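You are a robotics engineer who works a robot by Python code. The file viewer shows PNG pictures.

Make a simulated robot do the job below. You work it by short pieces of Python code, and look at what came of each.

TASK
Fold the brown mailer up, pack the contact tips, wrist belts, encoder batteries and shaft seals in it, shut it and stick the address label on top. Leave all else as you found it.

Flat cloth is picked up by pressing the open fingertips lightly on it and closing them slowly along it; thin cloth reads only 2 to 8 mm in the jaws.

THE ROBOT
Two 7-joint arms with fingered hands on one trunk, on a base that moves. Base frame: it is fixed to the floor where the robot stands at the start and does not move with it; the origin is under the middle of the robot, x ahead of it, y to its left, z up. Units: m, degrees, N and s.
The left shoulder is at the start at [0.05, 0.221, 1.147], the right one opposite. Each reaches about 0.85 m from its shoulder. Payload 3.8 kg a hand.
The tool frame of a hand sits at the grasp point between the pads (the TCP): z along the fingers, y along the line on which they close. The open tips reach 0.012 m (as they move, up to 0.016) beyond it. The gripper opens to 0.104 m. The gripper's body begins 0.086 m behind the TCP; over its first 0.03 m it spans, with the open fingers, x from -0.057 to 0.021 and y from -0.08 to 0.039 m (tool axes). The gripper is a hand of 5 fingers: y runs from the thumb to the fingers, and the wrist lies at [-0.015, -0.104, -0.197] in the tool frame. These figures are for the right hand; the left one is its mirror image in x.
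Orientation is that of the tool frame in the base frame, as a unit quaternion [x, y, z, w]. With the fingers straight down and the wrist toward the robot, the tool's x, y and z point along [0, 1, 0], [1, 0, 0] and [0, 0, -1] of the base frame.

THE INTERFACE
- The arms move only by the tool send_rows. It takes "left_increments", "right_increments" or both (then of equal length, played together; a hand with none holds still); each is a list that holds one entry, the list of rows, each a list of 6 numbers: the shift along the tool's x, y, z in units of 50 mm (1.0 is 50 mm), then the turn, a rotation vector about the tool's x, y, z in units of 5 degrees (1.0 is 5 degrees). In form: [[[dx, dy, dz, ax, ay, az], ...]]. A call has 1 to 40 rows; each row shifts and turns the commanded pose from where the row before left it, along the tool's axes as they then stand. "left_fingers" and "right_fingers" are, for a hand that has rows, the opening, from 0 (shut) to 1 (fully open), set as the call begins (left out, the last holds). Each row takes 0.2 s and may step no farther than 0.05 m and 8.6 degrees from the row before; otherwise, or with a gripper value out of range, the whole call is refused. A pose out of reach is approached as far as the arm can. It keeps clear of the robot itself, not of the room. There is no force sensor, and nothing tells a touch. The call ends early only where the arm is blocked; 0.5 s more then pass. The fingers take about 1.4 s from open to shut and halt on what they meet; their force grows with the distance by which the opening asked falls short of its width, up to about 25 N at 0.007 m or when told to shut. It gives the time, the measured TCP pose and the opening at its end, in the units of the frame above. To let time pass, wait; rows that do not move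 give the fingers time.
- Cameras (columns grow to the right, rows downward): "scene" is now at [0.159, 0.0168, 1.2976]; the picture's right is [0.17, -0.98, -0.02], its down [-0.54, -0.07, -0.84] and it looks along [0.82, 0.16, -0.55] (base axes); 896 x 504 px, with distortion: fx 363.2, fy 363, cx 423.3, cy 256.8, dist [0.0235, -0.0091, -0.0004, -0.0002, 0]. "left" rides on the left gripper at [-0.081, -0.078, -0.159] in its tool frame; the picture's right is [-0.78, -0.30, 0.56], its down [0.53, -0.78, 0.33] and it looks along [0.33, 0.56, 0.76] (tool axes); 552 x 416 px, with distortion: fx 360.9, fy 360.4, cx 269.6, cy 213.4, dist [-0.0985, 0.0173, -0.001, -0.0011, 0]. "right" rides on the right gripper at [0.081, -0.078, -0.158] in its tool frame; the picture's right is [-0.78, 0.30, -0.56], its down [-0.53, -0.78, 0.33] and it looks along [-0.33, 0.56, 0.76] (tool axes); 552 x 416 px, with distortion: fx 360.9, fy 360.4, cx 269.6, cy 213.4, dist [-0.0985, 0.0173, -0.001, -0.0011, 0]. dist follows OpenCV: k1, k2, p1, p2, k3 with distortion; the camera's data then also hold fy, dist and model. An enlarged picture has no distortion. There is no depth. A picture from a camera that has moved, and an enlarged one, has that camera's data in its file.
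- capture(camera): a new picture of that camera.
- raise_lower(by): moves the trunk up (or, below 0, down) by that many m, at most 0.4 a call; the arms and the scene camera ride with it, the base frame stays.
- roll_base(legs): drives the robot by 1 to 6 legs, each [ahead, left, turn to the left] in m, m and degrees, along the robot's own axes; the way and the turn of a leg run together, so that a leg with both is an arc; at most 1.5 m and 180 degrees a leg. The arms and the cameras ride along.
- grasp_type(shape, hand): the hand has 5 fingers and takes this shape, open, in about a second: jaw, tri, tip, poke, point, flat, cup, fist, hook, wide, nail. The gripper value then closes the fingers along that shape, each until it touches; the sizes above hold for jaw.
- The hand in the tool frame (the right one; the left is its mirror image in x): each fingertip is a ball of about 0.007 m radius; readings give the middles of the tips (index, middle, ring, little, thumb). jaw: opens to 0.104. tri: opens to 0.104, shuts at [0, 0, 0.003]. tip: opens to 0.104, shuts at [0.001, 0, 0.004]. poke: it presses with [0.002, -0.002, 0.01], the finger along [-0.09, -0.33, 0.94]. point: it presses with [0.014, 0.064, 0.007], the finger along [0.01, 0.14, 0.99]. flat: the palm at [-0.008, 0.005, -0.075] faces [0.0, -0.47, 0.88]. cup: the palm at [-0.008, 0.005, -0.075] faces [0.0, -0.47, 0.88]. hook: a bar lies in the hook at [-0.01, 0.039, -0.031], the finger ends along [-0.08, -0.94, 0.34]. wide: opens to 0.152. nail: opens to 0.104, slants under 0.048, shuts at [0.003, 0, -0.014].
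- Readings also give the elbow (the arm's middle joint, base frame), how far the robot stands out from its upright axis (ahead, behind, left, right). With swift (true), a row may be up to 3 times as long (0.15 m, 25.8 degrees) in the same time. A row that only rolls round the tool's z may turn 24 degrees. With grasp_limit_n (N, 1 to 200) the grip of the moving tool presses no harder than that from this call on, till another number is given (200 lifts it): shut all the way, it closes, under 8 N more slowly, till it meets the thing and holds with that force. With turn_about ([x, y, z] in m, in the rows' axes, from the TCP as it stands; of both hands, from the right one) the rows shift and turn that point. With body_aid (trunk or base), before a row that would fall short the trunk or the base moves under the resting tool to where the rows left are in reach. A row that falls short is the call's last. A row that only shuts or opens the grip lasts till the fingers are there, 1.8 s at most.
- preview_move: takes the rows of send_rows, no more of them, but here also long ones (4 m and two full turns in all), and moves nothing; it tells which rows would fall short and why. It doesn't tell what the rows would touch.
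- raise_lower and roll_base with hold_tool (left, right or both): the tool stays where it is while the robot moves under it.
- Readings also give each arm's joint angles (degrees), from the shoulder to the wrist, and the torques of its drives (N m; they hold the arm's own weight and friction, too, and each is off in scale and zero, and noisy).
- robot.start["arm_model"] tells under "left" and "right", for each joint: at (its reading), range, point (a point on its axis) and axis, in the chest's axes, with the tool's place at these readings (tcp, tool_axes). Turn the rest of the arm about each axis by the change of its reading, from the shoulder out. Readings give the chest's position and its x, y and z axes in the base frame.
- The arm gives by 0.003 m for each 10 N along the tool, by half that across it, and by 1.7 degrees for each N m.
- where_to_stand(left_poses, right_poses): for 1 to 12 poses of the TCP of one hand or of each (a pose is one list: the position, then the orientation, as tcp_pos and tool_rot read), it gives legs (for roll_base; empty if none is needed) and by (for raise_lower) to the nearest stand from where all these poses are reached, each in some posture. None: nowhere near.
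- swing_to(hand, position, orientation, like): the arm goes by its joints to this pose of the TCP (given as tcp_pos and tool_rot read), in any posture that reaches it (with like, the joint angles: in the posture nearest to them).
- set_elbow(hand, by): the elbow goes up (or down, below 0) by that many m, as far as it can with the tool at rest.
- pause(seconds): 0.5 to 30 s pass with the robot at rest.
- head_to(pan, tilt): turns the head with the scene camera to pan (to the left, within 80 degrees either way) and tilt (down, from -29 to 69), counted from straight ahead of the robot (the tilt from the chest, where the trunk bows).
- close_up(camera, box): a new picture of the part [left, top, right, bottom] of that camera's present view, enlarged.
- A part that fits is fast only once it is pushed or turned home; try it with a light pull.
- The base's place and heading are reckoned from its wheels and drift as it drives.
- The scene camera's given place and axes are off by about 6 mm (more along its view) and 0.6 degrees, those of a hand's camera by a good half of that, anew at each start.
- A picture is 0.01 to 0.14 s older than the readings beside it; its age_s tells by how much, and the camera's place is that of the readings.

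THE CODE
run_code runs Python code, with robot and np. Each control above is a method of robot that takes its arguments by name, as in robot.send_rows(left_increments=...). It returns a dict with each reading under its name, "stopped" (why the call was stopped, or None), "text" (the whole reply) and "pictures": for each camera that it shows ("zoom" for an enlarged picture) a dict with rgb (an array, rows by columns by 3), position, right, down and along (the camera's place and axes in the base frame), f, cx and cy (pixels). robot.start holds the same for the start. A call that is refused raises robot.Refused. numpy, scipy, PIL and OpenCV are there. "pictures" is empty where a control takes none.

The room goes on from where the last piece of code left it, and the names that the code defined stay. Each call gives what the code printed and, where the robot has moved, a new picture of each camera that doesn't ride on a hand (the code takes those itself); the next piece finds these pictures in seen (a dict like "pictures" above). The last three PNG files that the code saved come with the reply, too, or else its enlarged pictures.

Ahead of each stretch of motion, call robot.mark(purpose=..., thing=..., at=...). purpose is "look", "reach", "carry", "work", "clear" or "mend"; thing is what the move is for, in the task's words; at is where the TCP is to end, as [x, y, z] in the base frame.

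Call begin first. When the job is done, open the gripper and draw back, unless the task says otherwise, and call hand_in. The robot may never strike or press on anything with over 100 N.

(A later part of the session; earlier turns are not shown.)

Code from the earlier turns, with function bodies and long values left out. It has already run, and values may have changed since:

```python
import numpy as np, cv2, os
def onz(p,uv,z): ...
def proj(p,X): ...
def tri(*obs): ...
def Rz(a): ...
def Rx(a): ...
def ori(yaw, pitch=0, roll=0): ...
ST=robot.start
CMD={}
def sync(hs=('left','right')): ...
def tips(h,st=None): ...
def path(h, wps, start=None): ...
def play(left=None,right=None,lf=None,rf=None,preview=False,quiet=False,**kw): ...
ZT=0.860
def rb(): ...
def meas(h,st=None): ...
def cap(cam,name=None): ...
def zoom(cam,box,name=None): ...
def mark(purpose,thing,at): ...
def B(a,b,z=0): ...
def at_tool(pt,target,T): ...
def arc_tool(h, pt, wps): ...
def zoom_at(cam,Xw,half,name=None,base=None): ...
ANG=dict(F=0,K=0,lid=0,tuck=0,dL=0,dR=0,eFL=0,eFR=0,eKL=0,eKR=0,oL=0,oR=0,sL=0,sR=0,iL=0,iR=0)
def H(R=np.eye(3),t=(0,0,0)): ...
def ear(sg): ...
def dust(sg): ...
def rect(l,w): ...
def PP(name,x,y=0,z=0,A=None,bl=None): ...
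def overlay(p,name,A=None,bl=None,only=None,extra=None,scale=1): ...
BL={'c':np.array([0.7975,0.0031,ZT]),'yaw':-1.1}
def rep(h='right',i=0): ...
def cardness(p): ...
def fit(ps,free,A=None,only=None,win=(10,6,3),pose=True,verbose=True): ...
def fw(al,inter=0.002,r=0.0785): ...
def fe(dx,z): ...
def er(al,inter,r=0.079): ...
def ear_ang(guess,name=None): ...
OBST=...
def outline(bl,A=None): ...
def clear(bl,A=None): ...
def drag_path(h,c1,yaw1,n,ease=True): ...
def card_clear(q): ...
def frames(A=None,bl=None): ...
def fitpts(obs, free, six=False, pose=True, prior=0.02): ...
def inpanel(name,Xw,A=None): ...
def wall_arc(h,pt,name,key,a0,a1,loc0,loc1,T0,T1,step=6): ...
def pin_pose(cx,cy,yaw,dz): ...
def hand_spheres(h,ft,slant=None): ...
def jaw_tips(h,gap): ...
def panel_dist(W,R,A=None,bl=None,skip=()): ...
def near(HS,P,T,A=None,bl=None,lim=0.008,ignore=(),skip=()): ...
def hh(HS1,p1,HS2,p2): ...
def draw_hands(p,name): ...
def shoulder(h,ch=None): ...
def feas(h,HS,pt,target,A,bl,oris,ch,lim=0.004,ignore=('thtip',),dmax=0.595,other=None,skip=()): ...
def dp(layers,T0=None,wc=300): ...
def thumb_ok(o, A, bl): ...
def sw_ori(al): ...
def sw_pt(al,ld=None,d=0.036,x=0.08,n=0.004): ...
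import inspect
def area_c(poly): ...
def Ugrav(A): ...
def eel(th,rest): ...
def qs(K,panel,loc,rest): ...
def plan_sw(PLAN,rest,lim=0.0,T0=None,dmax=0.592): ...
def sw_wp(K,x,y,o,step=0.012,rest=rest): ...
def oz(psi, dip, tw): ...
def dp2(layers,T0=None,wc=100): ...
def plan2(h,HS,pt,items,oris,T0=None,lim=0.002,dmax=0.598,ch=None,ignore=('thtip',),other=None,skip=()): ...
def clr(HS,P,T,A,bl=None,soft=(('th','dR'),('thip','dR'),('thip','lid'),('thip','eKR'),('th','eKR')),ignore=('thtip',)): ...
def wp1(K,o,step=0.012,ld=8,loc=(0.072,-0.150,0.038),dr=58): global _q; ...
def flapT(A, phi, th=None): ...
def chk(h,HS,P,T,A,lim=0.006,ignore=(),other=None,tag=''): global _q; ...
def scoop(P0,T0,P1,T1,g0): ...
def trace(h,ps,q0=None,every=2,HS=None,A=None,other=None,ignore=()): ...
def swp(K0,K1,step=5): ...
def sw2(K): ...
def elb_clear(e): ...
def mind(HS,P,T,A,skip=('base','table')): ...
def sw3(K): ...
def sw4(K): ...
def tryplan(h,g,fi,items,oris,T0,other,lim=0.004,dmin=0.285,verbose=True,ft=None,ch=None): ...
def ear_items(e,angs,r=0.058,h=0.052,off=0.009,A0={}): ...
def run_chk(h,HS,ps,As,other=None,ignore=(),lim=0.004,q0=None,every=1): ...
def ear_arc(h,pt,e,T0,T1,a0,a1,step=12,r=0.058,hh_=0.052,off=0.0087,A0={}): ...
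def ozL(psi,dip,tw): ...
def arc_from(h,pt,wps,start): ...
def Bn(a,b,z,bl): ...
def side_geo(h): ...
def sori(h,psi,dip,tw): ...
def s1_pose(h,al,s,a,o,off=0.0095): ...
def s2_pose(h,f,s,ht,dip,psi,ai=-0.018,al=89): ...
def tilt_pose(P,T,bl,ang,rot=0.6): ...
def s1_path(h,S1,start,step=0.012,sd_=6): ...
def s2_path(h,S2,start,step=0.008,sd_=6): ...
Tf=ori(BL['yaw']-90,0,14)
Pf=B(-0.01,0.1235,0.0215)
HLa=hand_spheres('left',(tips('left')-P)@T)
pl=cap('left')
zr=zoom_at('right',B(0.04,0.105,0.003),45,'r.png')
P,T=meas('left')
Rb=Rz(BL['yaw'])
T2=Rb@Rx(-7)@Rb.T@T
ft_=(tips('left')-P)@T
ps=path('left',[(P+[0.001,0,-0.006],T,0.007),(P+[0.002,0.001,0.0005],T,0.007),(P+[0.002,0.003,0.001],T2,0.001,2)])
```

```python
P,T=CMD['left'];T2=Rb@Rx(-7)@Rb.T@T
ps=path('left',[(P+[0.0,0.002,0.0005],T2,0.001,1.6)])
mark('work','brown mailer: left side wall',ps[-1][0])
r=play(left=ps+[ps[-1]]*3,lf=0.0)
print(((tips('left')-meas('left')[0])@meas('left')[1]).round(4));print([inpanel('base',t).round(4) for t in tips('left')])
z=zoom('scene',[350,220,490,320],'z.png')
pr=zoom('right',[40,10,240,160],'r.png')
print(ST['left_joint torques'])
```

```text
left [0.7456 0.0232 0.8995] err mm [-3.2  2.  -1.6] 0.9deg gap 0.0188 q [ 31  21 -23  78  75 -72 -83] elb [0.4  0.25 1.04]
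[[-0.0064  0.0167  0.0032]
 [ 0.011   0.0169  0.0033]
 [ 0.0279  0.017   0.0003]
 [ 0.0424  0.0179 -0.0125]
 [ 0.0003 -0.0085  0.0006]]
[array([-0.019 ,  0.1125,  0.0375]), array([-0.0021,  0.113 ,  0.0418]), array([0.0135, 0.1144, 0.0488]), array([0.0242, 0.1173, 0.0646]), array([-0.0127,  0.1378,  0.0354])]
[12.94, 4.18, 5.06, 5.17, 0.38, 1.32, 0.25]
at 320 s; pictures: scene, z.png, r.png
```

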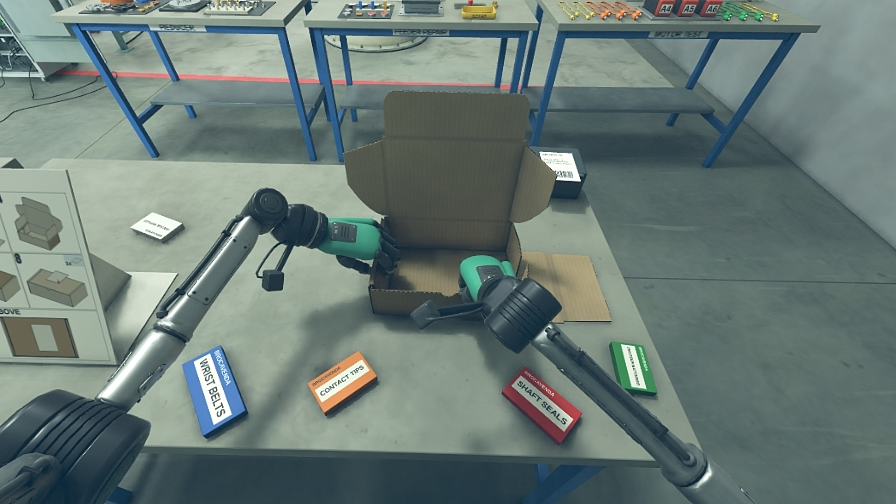

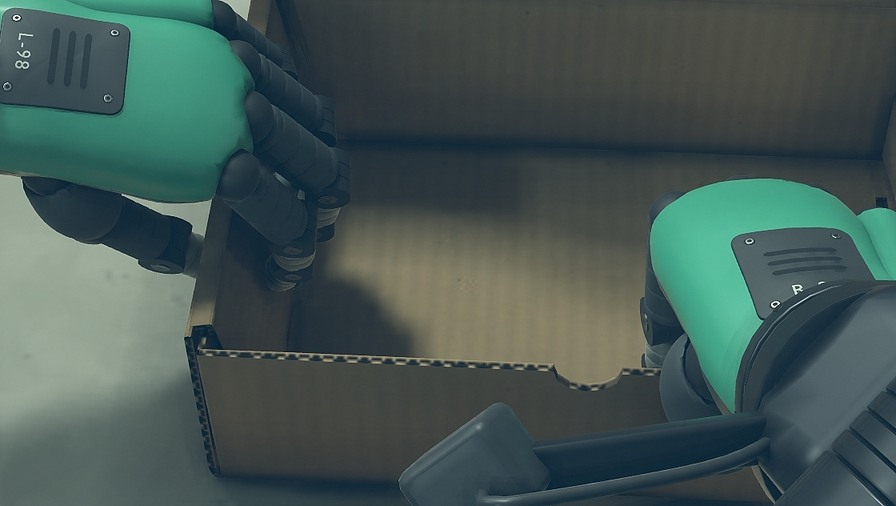

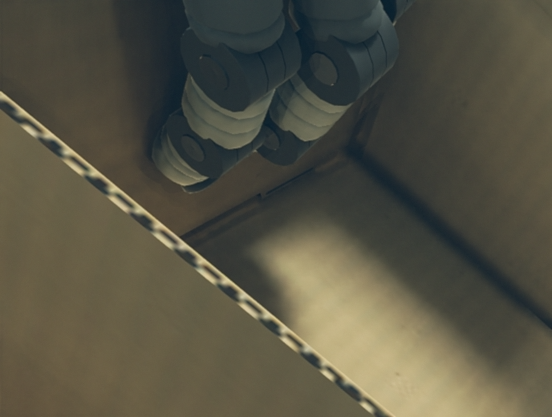

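```python
print(inpanel('base',onz(pr,(260,196),0.863)),inpanel('base',onz(pr,(314,169),0.863)))
zr=zoom_at('right',B(0.045,0.115,0.003),30,'r.png')
for X in (B(0.03,0.1203,0.003),B(0.06,0.1203,0.003),B(0.083,0.12,0.003)): print(proj(zr,X))
zs=zoom_at('scene',B(-0.04,0.115,0.003),22,'z.png')
for X in (B(-0.03,0.1203,0.003),B(0.0,0.1203,0.003)): print(proj(zs,X))
```

```text
[0.03434496 0.11282933 0.0015    ] [0.06351788 0.11176647 0.0015    ]
[172.67628951 220.85436138]
[311.65333943 147.02599094]
[406.43804136  99.27174522]
[422.49199279 202.63958896]
[443.05974474  61.81140895]
at 320 s; pictures: r.png, z.png
```

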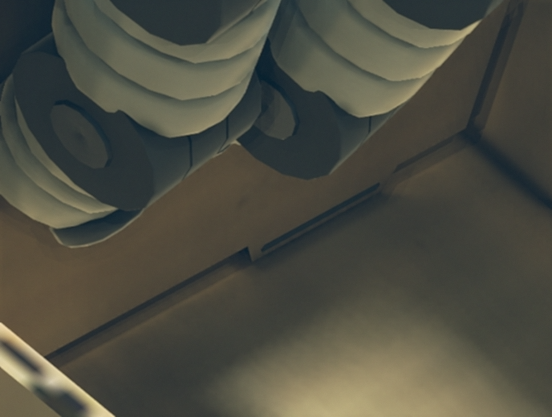

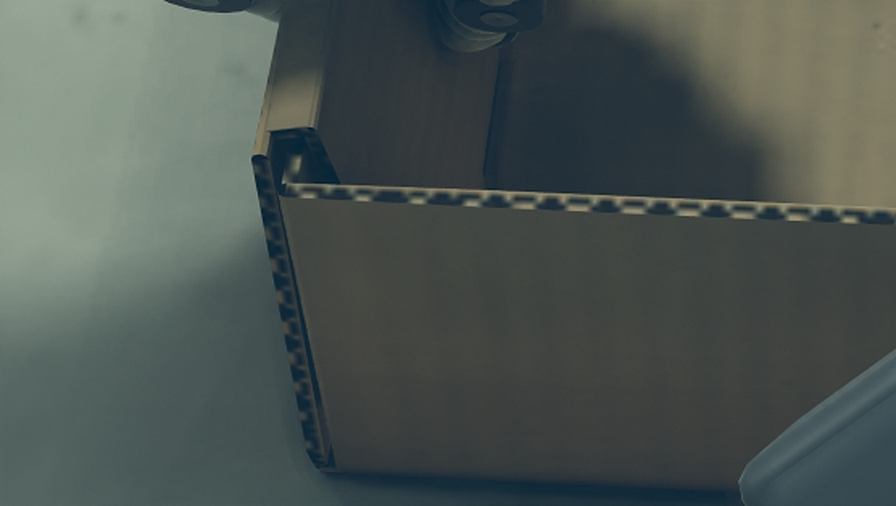

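```python
P,T=meas('left')
Tf=Rb@Rx(4)@ori(-90,0,6);Pf=B(-0.008,0.1245,0.0205)
HLo=hand_spheres('left',jaw_tips('left',0.03))
print(near(HLo,Pf,Tf,{'oL':90,'sL':80,'iL':92},lim=0.008),near(HLa,Pf,Rb@Rx(-7)@ori(-90,0,6),{'oL':90,'sL':80,'iL':92},lim=0.008))
sync(['left'])
ps=[(P,T)]+path('left',[(Pf,Tf,0.005,4)]);print(len(ps))
mark('work','brown mailer: left side wall',Pf)
r=play(left=ps,lf=0.034/0.104)
print([inpanel('base',t).round(4) for t in tips('left')])
ps=[(Pf,Tf)]*3+path('left',[(Pf+[0,0.001,0.0005],Rb@Rx(-6)@ori(-90,0,6),0.001,1.7)])
r=play(left=ps+[ps[-1]]*2,lf=0.0)
print(((tips('left')-meas('left')[0])@meas('left')[1]).round(4));print([inpanel('base',t).round(4) for t in tips('left')])
z=zoom('scene',[350,220,490,320],'z.png')
pr=zoom('right',[40,10,240,160],'r.png')
```

```text
{'f0tip-base': 4, 'f1tip-base': 6, 'f0tip-iL': 1, 'f1tip-iL': 2, 'f2tip-iL': 4, 'f3tip-iL': 6, 'f0tip-table': 7} {'thtip-eFL': 1, 'f3tip-eKL': 7, 'thtip-oL': -1, 'palm-sL': 6, 'f3-sL': 5, 'palm-iL': 6, 'f0tip-iL': 1, 'f1tip-iL': -1, 'f2-iL': 7, 'f2tip-iL': -4, 'f3-iL': 1, 'f3tip-iL': -3}
7
left [0.7525 0.0181 0.8819] err mm [1.7 0.3 1.4] 0.7deg gap 0.0359 q [ 42  17 -34  69  62 -79 -70] elb [0.44 0.23 1.07]
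[array([-0.0117,  0.1011,  0.0145]), array([0.0057, 0.1006, 0.0164]), array([0.0207, 0.1002, 0.0216]), array([0.0361, 0.0972, 0.0365]), array([-0.0058,  0.1491,  0.0199])]
left [0.7518 0.0204 0.8809] err mm [ 1.   1.5 -0.1] 0.2deg gap 0.0116 q [ 39  17 -29  67  70 -78 -78] elb [0.43 0.23 1.06]
[[-0.0046  0.0102  0.003 ]
 [ 0.0117  0.011   0.0015]
 [ 0.0267  0.0128 -0.0008]
 [ 0.0432  0.0131 -0.0117]
 [-0.0004 -0.0075  0.0015]]
[array([-0.0113,  0.1165,  0.017 ]), array([0.0047, 0.1161, 0.0203]), array([0.0194, 0.1147, 0.0243]), array([0.0347, 0.1158, 0.0369]), array([-0.0073,  0.1343,  0.0171])]
at 326 s; pictures: scene, z.png, r.png
```

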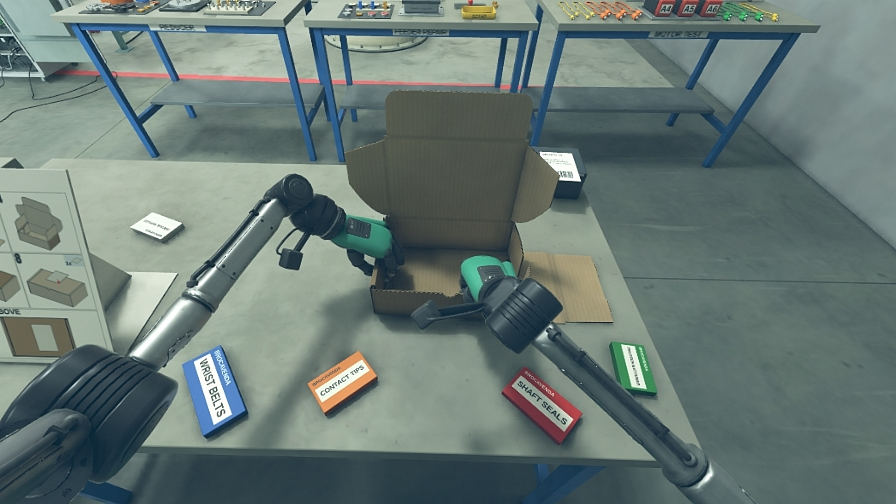

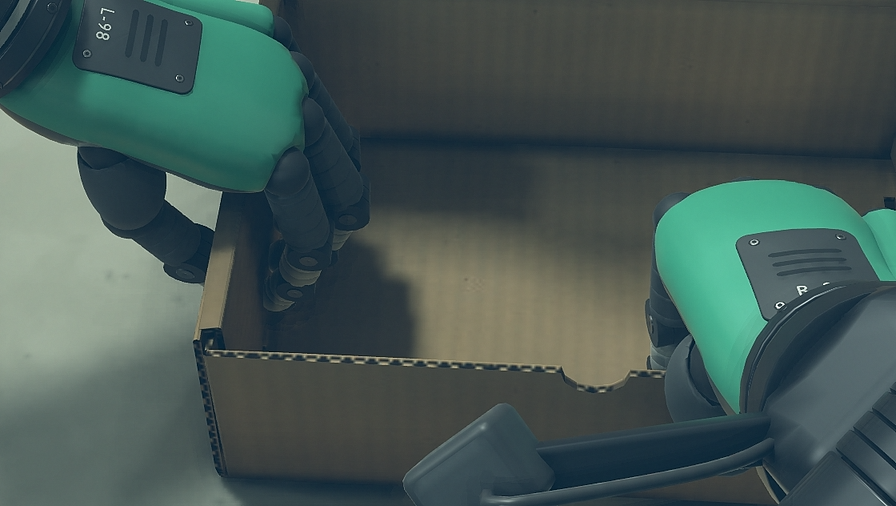

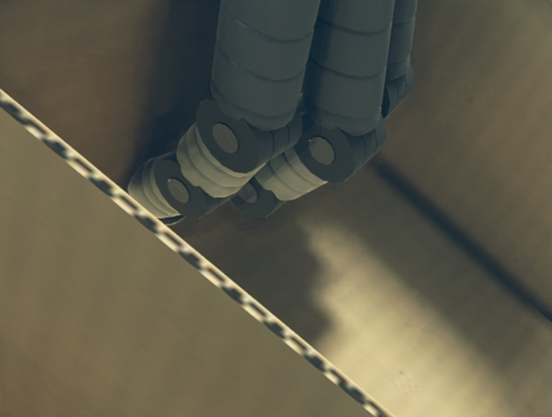

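```python
P,T=CMD['left']
ps=path('left',[(P+[0,-0.001,-0.0015],Rb@Rx(2)@ori(-90,0,6),0.001,2.1)])
mark('work','brown mailer: left side wall',ps[-1][0])
r=play(left=ps,grasp_limit_n=10)
print([inpanel('base',t).round(4) for t in tips('left')])
P,T=CMD['left']
mark('clear','brown mailer: left side wall',P+[0,0,0.03])
r=play(left=[(P,T)]*2+path('left',[(P+[0,-0.002,0.012],T,0.006)]),lf=0.05/0.104)
z=zoom('scene',[350,220,490,320],'z.png')
pr=zoom('right',[40,10,240,160],'r.png')
pl=cap('left','l.png')
```

```text
left [0.7536 0.0197 0.8815] err mm [2.8 1.9 2. ] 0.8deg gap 0.0107 q [ 41  17 -33  68  64 -78 -72] elb [0.44 0.23 1.07]
[array([-0.0105,  0.1167,  0.0152]), array([0.0056, 0.1153, 0.0187]), array([0.0219, 0.1144, 0.0232]), array([0.035 , 0.1159, 0.0351]), array([-0.0049,  0.1353,  0.018 ])]
left [0.7528 0.016  0.892 ] err mm [2.  0.1 0.5] 0.8deg gap 0.0482 q [ 42  17 -33  70  64 -79 -70] elb [0.44 0.23 1.07]
at 330 s; pictures: scene, z.png, r.png, l.png
```

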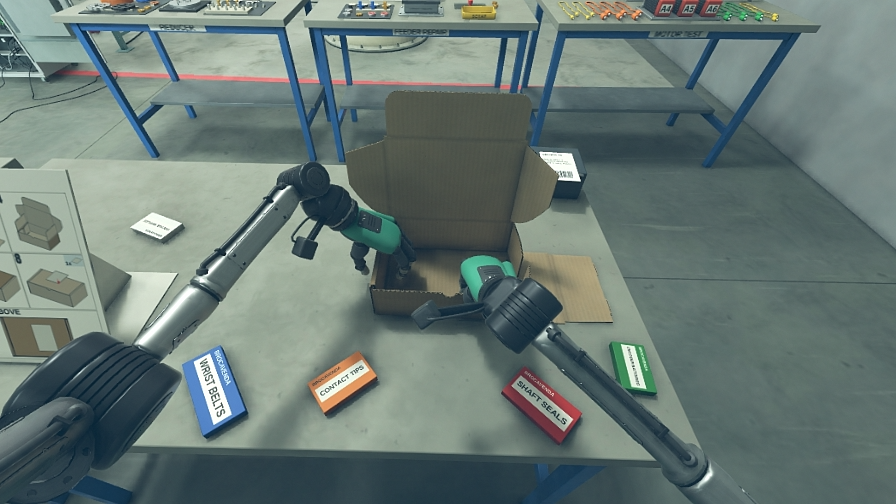

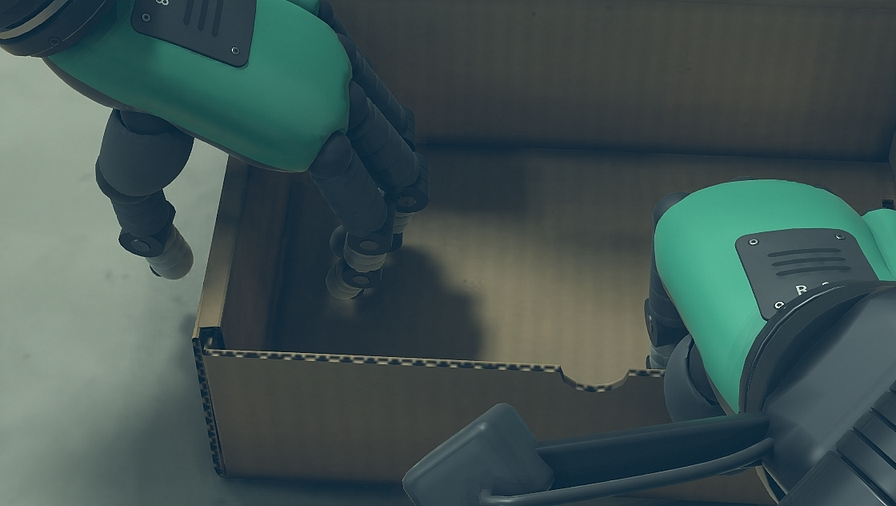

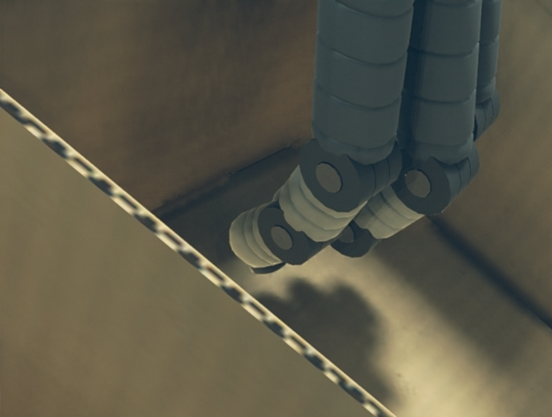

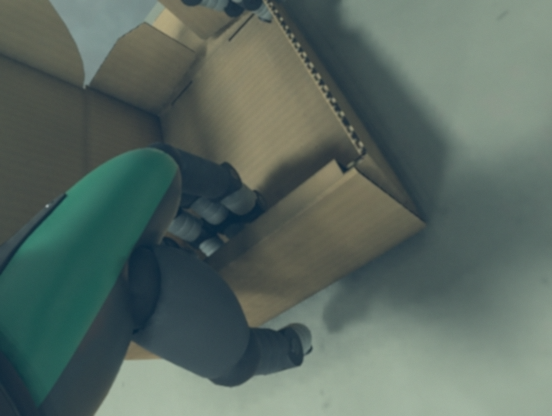

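```python
zr=zoom_at('right',B(0.045,0.12,0.003),30,'r.png')
z=zoom('scene',[300,70,660,340],'z.png')
ANG.update(F=88,K=85,lid=-2,eFR=80,eKR=82)
fit(z,['F'],win=(5,3),only=['oR','iR','F','oL'])
overlay(z,'o.png')
```

```text
fit c [ 0.7563 -0.1099] yaw -1.44 {'F': 88.0} n 46 med 0.46
at 330 s; pictures: r.png, z.png, o.png
```

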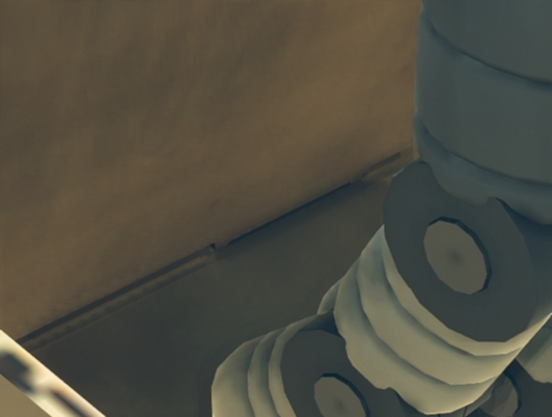

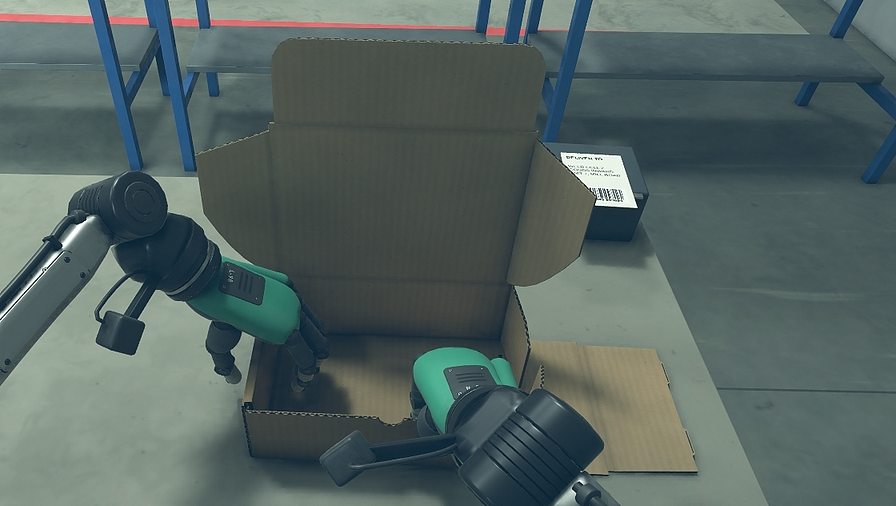

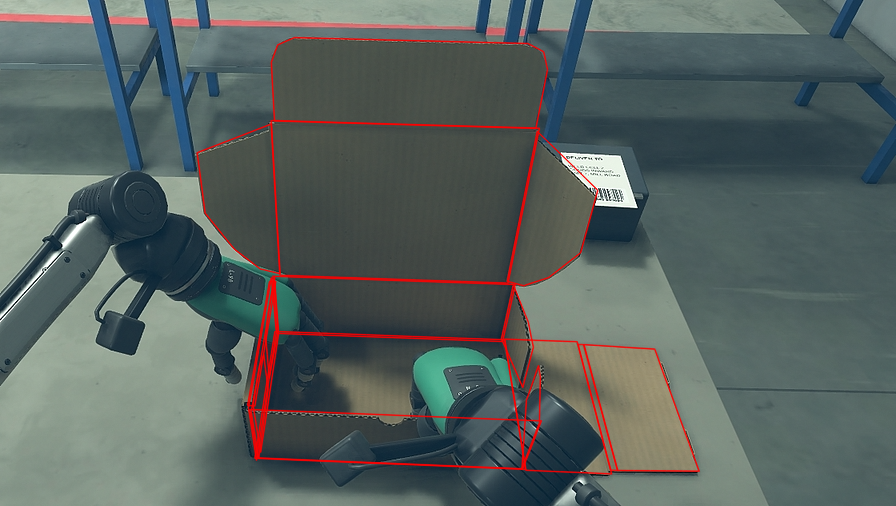

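```python
BL['c']=np.array([0.7563,-0.108,ZT]);BL['yaw']=-1.4;YB=BL['yaw'];ANG.update(F=87,K=85,lid=-2,dR=47)
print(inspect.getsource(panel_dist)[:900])
sync()
GAP=0.07;sd,S,ftR,HR=side_geo('right');THs=ftR[4]
TPl=ori(YB,12,0);XPl=PP('F',0.054,-0.03,0)
HL4=hand_spheres('left',jaw_tips('left',0.048));HLs=hand_spheres('left',jaw_tips('left',0.003))
P,T=CMD['right'];TE0=sori('right',25,27,60)
pR=path('right',[(P+[0,0,0.002],T,0.001),(P+[-0.003,0,0.045],T,0.022)])
pR+=arc_from('right',THs,[(B(-0.14,-0.15,0.11),sori('right',15,55,25),0.03,8),(B(-0.135,-0.25,0.06),TE0,0.03,8),(B(-0.125,-0.274,0.024),TE0,0.015)],pR[-1])
P,T=CMD['left']
pL=path('left',[(P+[0,0,0.075],T,0.015),(B(-0.06,0.085,0.125),ori(YB-40,6,3),0.012,8),(XPl+[-0.004,0.003,0.055],TPl,0.02,8),(XPl,TPl,0.018)])
print(len(pL),len(pR))
q=run_chk('right',HR,pR,[{}]*len(pR),lim=0.008);q2=run_chk('left',HL4,pL,[{}]*len(pL),lim=0.006)
n=max(len(pL),len(pR));print([hh(HL4,pL[min(i,len(pL)-1)],HR,pR[min(i,len(pR)-1)])[2] for i in range(n)])
_q=q
T=TE0
for a in (-0.10,-0.057): chk('right',HR,at_tool(THs,B(a,-0.274,0.0125),T),T,{'oR':12},other=(HLs,(XPl,TPl)),tag='E',lim=0.01)
S1=[(12,0.146,-0.058,(25,27,66)),(24,0.14,-0.058,(28,25,78)),(34,0.11,-0.062,(30,25,78)),(45,0.08,-0.064,(30,25,66)),(58,0.067,-0.063,(30,26,50)),(72,0.066,-0.062,(28,28,34)),(86,0.066,-0.062,(24,30,18))]
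for x in S1:
    (P,T),A=s1_pose('right',*x);chk('right',HR,P,T,{**A,'dR':0,'lid':-30},other=(HLs,(XPl,TPl)),tag=x[0],ignore=('thtip',))
S2=[(10,0.058,0.068,32,20),(35,0.058,0.07,34,16),(60,0.056,0.066,40,12),(90,0.056,0.052,50,6),(118,0.061,0.036,60,2)]
for x in S2:
    (P,T),A,da=s2_pose('right',*x,ai=-0.024);chk('right',HR,P,T,{**A,'dR':95 if x[0]>80 else 150},other=(HLs,(XPl,TPl)),tag=(x[0],round(da,3)),ignore=('thtip','f0tip'),lim=0.01)
```

```text
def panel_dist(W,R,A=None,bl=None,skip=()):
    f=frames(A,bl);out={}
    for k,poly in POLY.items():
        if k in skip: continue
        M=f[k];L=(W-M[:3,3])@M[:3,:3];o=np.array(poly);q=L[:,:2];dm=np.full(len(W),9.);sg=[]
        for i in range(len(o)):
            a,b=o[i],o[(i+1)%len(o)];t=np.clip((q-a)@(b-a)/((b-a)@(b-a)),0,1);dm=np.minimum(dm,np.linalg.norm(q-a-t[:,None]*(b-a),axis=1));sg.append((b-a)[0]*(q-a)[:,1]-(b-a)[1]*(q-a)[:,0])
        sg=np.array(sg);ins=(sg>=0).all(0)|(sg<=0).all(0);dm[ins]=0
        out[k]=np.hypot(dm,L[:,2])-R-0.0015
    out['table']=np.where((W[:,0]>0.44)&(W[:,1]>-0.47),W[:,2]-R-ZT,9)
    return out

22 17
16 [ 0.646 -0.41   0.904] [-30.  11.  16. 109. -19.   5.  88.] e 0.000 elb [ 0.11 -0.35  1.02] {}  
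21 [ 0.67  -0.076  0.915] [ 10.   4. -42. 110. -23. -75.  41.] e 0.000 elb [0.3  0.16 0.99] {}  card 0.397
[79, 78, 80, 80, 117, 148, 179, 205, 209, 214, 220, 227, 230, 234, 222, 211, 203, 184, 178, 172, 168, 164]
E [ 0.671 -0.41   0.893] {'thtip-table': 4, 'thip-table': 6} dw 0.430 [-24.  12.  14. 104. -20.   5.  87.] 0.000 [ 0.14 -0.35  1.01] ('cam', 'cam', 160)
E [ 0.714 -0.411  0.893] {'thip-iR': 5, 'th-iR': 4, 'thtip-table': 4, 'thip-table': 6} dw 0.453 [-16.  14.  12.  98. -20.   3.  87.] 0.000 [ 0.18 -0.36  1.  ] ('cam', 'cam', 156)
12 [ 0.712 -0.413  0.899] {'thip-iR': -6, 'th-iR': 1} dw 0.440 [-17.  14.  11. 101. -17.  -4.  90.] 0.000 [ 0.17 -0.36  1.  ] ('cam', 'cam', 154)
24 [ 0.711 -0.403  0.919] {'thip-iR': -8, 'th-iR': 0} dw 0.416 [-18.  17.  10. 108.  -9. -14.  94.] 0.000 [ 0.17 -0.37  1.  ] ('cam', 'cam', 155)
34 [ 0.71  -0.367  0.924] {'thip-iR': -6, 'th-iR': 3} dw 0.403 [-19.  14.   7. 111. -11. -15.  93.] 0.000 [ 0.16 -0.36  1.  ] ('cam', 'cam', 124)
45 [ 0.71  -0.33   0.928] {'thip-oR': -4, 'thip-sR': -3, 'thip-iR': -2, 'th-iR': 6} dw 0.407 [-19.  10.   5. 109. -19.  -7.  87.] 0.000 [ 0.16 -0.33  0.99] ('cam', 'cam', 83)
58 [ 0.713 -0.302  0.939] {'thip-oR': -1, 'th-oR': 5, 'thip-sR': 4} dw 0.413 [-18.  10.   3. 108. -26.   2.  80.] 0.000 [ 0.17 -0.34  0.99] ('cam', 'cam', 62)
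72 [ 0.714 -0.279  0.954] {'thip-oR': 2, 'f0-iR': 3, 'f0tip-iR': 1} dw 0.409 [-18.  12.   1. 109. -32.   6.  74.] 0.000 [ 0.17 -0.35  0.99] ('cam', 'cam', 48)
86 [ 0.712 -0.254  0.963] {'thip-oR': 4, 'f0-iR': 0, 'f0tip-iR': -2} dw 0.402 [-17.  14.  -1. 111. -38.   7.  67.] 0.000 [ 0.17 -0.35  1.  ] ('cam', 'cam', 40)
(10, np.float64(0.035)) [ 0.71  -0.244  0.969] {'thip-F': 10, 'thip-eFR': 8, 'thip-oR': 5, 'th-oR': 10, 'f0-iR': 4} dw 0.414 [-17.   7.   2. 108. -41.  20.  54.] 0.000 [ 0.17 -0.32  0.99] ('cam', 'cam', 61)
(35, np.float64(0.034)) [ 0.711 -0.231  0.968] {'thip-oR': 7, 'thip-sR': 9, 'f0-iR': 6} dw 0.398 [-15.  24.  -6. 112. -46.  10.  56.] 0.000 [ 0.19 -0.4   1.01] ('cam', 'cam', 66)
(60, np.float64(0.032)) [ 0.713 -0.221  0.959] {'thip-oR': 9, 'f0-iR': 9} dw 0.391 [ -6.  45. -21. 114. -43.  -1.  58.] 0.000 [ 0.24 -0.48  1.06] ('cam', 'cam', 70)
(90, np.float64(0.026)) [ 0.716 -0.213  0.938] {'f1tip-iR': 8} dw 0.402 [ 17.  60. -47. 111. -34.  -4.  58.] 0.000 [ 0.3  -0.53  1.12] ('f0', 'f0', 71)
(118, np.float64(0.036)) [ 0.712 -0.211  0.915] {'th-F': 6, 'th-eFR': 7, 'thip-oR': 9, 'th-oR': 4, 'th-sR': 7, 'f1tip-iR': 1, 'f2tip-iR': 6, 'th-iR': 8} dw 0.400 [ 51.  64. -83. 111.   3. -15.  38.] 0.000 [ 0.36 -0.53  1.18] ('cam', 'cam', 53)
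at 330 s; pictures: none, as the robot has not moved
```

```python
from matplotlib.path import Path as _P
```

```text
Traceback (most recent call last):
  File "code202", line 1, in <module>
    from matplotlib.path import Path as _P
ModuleNotFoundError: No module named 'matplotlib'
at 330 s; pictures: none, as the robot has not moved
```

```python
print({k:(np.round(v[0],3).tolist(),v[1]) if isinstance(v,tuple) else np.round(v,3).tolist() for k,v in OBST.items()})
```

```text
{'disp': [[1.03, -0.311], [1.024, -0.432], [1.15, -0.44], [1.15, -0.318]], 'tips': [[0.594, 0.043], [0.55, 0.006], [0.498, 0.074], [0.542, 0.11]], 'seals': [[0.575, -0.226], [0.508, -0.296], [0.468, -0.256], [0.535, -0.186]], 'batt': [[0.625, -0.37], [0.621, -0.425], [0.541, -0.42], [0.546, -0.366]], 'belts': [[0.6, 0.27], [0.498, 0.188], [0.467, 0.235], [0.568, 0.315]]}
at 330 s; pictures: none, as the robot has not moved
```

```python
OH={'disp':0.072,'tips':0.013,'seals':0.0105,'batt':0.013,'belts':0.012}
def obst(HS,ps,lim=0.01):
    out={}
    for P,T in ps:
        W=P+HS[1]@T.T
        for k,o in OBST.items():
            o=np.array(o)[:,:2];q=W[:,:2];dm=np.full(len(W),9.);sg=[]
            for i in range(4):
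                a,b=o[i],o[(i+1)%4];t=np.clip((q-a)@(b-a)/((b-a)@(b-a)),0,1);dm=np.minimum(dm,np.linalg.norm(q-a-t[:,None]*(b-a),axis=1));sg.append((b-a)[0]*(q-a)[:,1]-(b-a)[1]*(q-a)[:,0])
            sg=np.array(sg);dm[(sg>=0).all(0)|(sg<=0).all(0)]=0
            d=np.hypot(dm,np.maximum(0,W[:,2]-ZT-OH[k]))-HS[2];j=d.argmin()
            if d[j]<lim and d[j]*1000<out.get(k,(99,))[0]: out[k]=(round(d[j]*1000,1),HS[0][j])
    return out
ent=[(at_tool(THs,B(a,-0.274,0.0125),TE0),TE0) for a in (-0.11,-0.09,-0.07,-0.057)]
print(obst(HR,pR,0.02),obst(HR,ent,0.02),obst(HR,[s1_pose('right',*x)[0] for x in S1],0.02))
```

```text
{'batt': (np.float64(3.0), 'thtip')} {'batt': (np.float64(-6.8), 'thip')} {}
at 330 s; pictures: none, as the robot has not moved
```

```python
P,T=CMD['right']
pR=path('right',[(P+[0,0,0.002],T,0.001),(P+[-0.003,0,0.045],T,0.022)])
pR+=arc_from('right',THs,[(B(-0.14,-0.15,0.11),sori('right',15,55,25),0.03,8),(B(-0.125,-0.25,0.065),TE0,0.03,8),(B(-0.11,-0.274,0.034),TE0,0.015)],pR[-1])
print(obst(HR,pR,0.02),obst(HR,[(at_tool(THs,B(a,-0.274,h_),TE0),TE0) for a,h_ in ((-0.095,0.026),(-0.075,0.02),(-0.057,0.019))],0.02))
mark('reach','brown mailer: right side wall',pR[-1][0])
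r=play(left=pL,right=pR,lf=0.046/0.104,rf=GAP/0.104)
z=zoom('scene',[300,170,700,396],'z.png')
fit(z,['F'],win=(5,3),only=['oR','iR','F','oL'])
print([inpanel('F',t).round(4) for t in tips('left')])
overlay(z,'o.png')
```

```text
{'batt': (np.float64(14.7), 'thip')} {'batt': (np.float64(8.7), 'thip')}
left [ 0.6684 -0.0753  0.9156] err mm [-1.4  0.6  0.2] 0.2deg gap 0.0466 q [ 19  13 -51 110 -16 -80  52] elb [0.34 0.2  1.  ]
right [ 0.6618 -0.4105  0.911 ] err mm [ 1.  -0.3 -3.3] 0.4deg gap 0.0715 q [-27  13  15 109 -27   3  96] elb [ 0.13 -0.35  1.01]
fit c [ 0.7469 -0.1099] yaw -0.14 {'F': 86.4} n 63 med 0.59
[array([ 0.0544, -0.0284,  0.0396]), array([ 0.0539, -0.0446,  0.0397]), array([ 0.0582, -0.0614,  0.0389]), array([ 0.0701, -0.0764,  0.0409]), array([ 0.0463, -0.0349, -0.0215])]
at 335 s; pictures: scene, z.png, o.png
```

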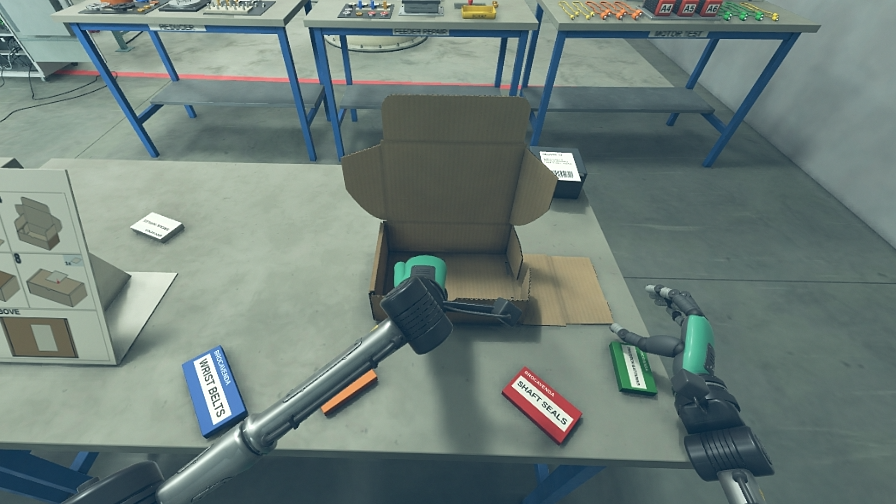

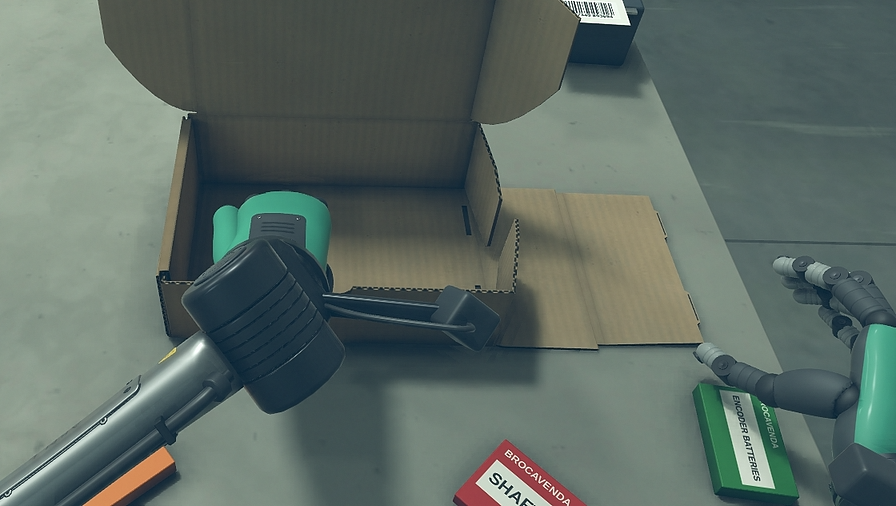

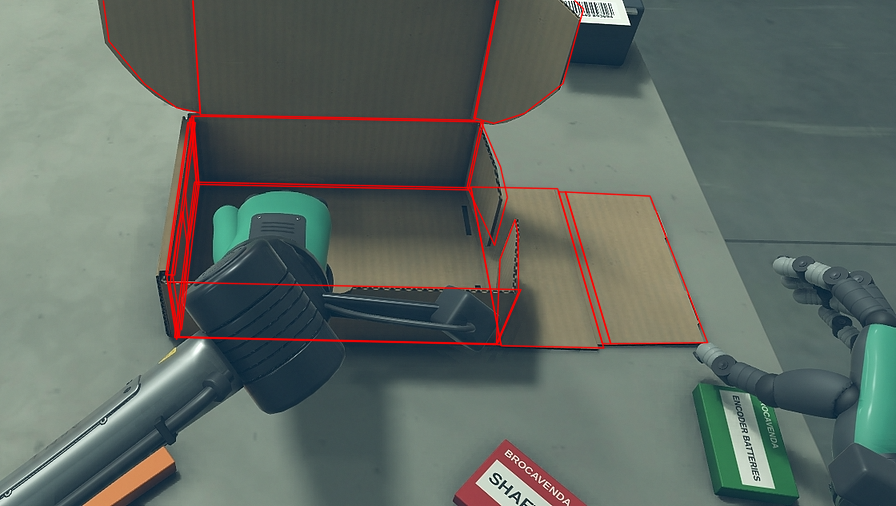

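```python
BL['c']=np.array([0.747,-0.1072,ZT]);BL['yaw']=-0.2;YB=BL['yaw']
P,T=CMD['left'];P1=P+[-0.008,0,0]
mark('reach','brown mailer: front wall',P1)
r=play(left=path('left',[(P1,T,0.004)])+[(P1,T)]*3,lf=0.0,grasp_limit_n=24,quiet=True)
print(((tips('left')-meas('left')[0])@meas('left')[1]).round(4))
Pd,Td=P1+[0.008,0,0],T;BL1={'c':BL['c']+[0.008,0,0],'yaw':YB,'pitch':0,'roll':0}
lift=[(P1+[0.004,0,0.002],T)]+[tilt_pose(Pd,Td,BL1,a) for a in (3,6,9,12,14)]
mark('carry','brown mailer',lift[-1][0])
r=play(left=lift)
BL.update(BL1);BL['pitch']=14;BL['c']=BL['c']+[0.0025,0,0.0207]
z=zoom('scene',[300,60,750,396],'z.png')
overlay(z,'o.png')
pr=cap('right','r.png')
```

```text
[[-0.0059  0.0118  0.004 ]
 [ 0.0108  0.0105  0.0035]
 [ 0.0267  0.01    0.0003]
 [ 0.0431  0.0117 -0.0117]
 [ 0.0003 -0.0117  0.0031]]
left [ 0.6884 -0.0775  0.9541] err mm [ 0.2 -1.5 -1. ] 0.4deg gap 0.0 q [ 32  12 -50 107   0 -90  50] elb [0.4  0.2  1.03]
at 338 s; pictures: scene, z.png, o.png, r.png
```

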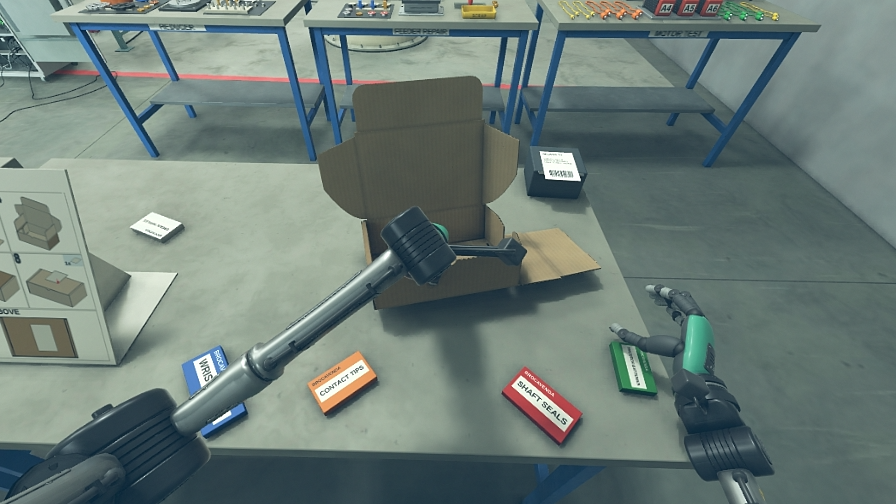

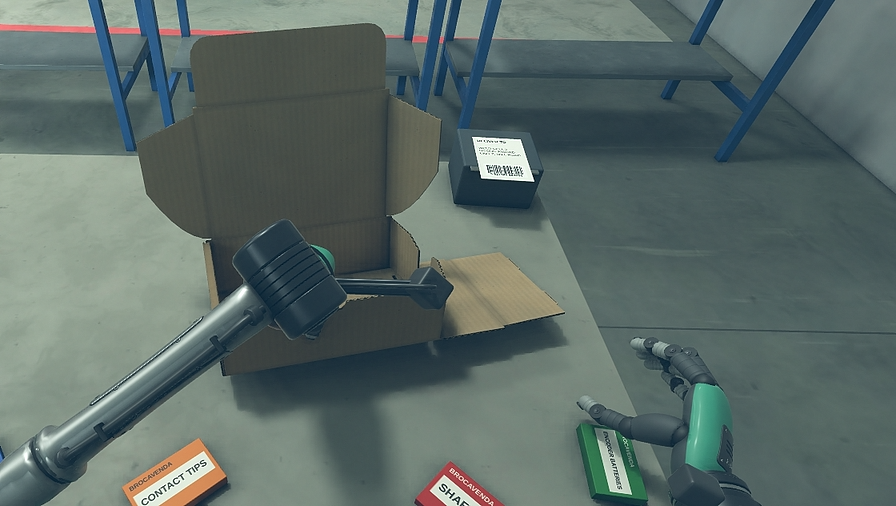

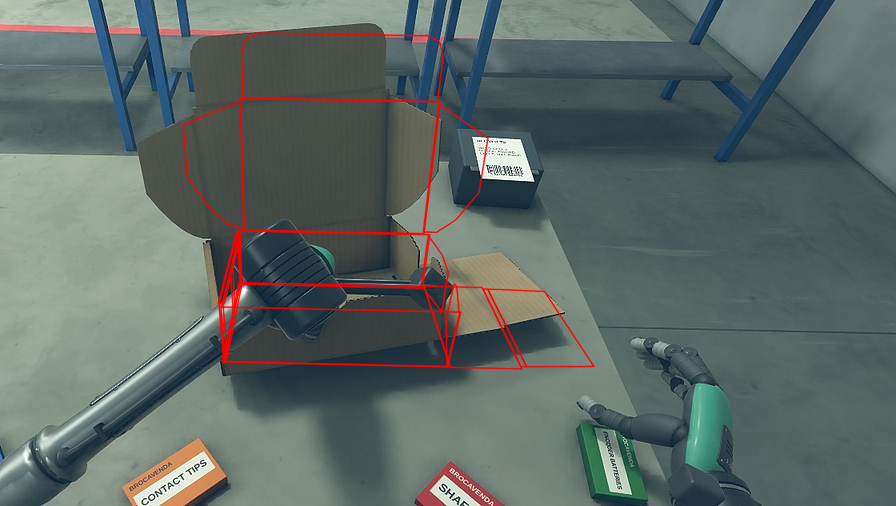

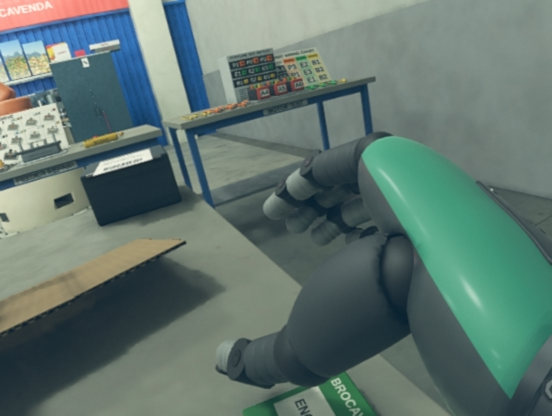

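```python
BL['yaw']=12;BL['c']=np.array([0.765,-0.085,0.88])
print(tri((z,(565,313)),(pr,(186,242))))
obs=[(z,'iR',0.0767,-0.0785,(565,313)),(pr,'iR',0.0767,-0.0785,(186,241)),(z,'iR',0.0767,0.0785,(501,252)),(z,'oR',0.08,-0.0855,(505,326)),(z,'dL',0.07,-0.132,(138,142)),(z,'dL',0.07,-0.07,(146,194)),(z,'dR',0.07,0.132,(441,121)),(z,'dR',0.07,0.07,(438,170)),(z,'lid',0,-0.118,(389,216)),(z,'base',-0.0855,0.129,(225,376),-0.0015),(z,'base',-0.0855,-0.128,(444,339),-0.0015)]
fitpts(obs,['K','lid','oR','dR'],six=True,prior=0.3)
print(PP('iR',0.0767,-0.0785),PP('iR',0.0767,0.0785),tips('right')[4],PP('base',0.0855,0.128,-0.0015),PP('base',0.0855,-0.128,-0.0015))
overlay(z,'o.png')
print(((tips('left')-meas('left')[0])@meas('left')[1]).round(4),[inpanel('F',t).round(4) for t in tips('left')])
```

```text
(array([ 0.75677453, -0.38755717,  0.90550154]), [0.0011, 0.0011])
c [ 0.7693 -0.0902  0.8798] ypr [12.9 13.9 -0.2] {'K': 86.7, 'lid': -1.7, 'oR': 0.2, 'dR': 48.9} res [0.7 4.4 0.5 0.4 1.1 1.3 1.8 1.5 1.4 0.8 2.2]
[ 0.76050639 -0.3907316   0.90167999] [ 0.90907402 -0.35682469  0.86390457] [ 0.64012095 -0.37973131  0.89039788] [0.82160818 0.05307801 0.85874101] [ 0.87879693 -0.19645066  0.85968473]
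[[-0.0023  0.008   0.0039]
 [ 0.0101  0.0054  0.0046]
 [ 0.0266  0.0021 -0.0014]
 [ 0.0423  0.0039 -0.0122]
 [-0.0017 -0.0048  0.0018]] [array([ 0.0508, -0.0259,  0.004 ]), array([ 0.0501, -0.0385,  0.0048]), array([ 0.0559, -0.0554,  0.0043]), array([ 0.0676, -0.0703,  0.0073]), array([ 0.0498, -0.0297, -0.0084])]
at 338 s; pictures: o.png
```

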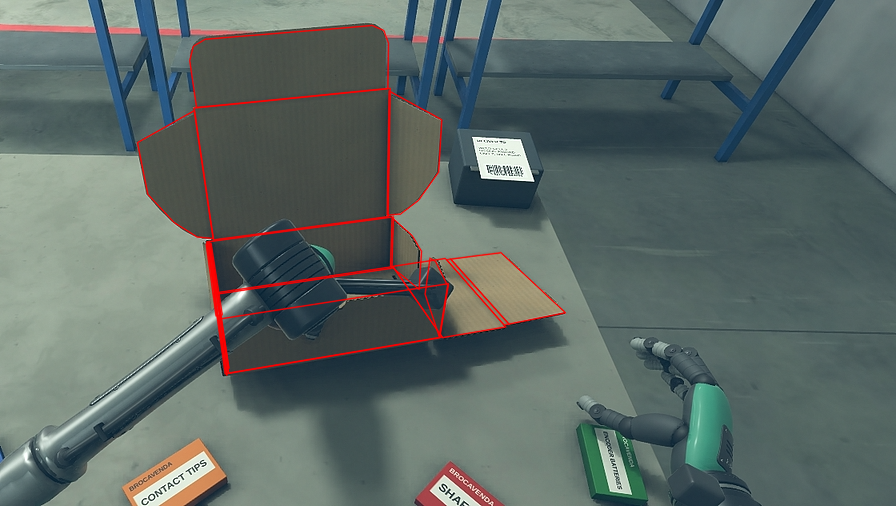

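```python
sync(['right'])
piv=PP('base',0.0855,0,-0.0015);yw=BL['yaw']
BL.update({'c':np.r_[piv[:2]-0.0855*np.array([np.cos(np.radians(yw)),np.sin(np.radians(yw))]),ZT],'pitch':0,'roll':0});ANG.update(oR=0,K=85.5,lid=-2);print(BL)
T=sori('right',22,27,60)
ent=arc_tool('right',THs,[(B(-0.115,-0.274,0.024),T,0.025,6),(B(-0.055,-0.274,0.017),T,0.016)])
S1=[(12,0.146,-0.058,(22,27,66)),(24,0.14,-0.058,(25,25,78)),(34,0.11,-0.062,(28,25,78)),(45,0.08,-0.064,(29,25,66)),(58,0.067,-0.063,(30,26,50)),(72,0.066,-0.062,(28,28,34)),(86,0.066,-0.062,(24,30,20))]
up=s1_path('right',S1[:2],ent[-1],0.009,4)
P,T=meas('left');Pl0,Tl0=CMD['left']
down=[tilt_pose(Pl0,Tl0,BL,-a) for a in (2.5,5.5,8.5,11.5,14)];down.append((down[-1][0]+[0,0,-0.003],down[-1][1]))
print(down[-1][0],PP('F',0.054,-0.03,0),len(ent),len(up),obst(HR,ent,0.02))
print([hh(HR,s1_pose('right',*x)[0],HLs,down[-1])[2] for x in S1])
mark('reach','brown mailer: right side wall',ent[-1][0])
r=play(right=ent,quiet=True)
mark('work','brown mailer: right side wall',up[-1][0])
r=play(right=up,left=down)
ANG.update(oR=23,sR=3,iR=3)
z=zoom('scene',[300,130,750,384],'z.png')
fit(z,['oR'],win=(10,6,3),only=['oL','oR','iR','F','dR','dL','tuck'])
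overlay(z,'o.png')
pr=cap('right','r.png')
```

```text
{'c': array([ 0.76684589, -0.09071043,  0.86      ]), 'yaw': np.float64(12.856162129705224), 'pitch': 0, 'roll': 0}
[ 0.6703838  -0.08000997  0.91085844] [ 0.67448286 -0.08101865  0.91539341] 8 6 {'batt': (np.float64(13.3), 'wrist')}
[174, 178, 150, 109, 86, 67, 50]
left [ 0.6715 -0.0805  0.9144] err mm [ 1.1 -0.5  3.5] 0.2deg gap 0.0 q [ 26  15 -58 108 -14 -82  58] elb [0.37 0.21 1.02]
right [ 0.7939 -0.3902  0.9196] err mm [-0.5 -1.1  0.6] 0.3deg gap 0.0677 q [  0  38 -10  90 -16  -9 119] elb [ 0.26 -0.46  1.04]
fit c [ 0.7674 -0.0909] yaw 9.38 {'oR': 28.5} n 75 med 1.00
at 342 s; pictures: scene, z.png, o.png, r.png
```

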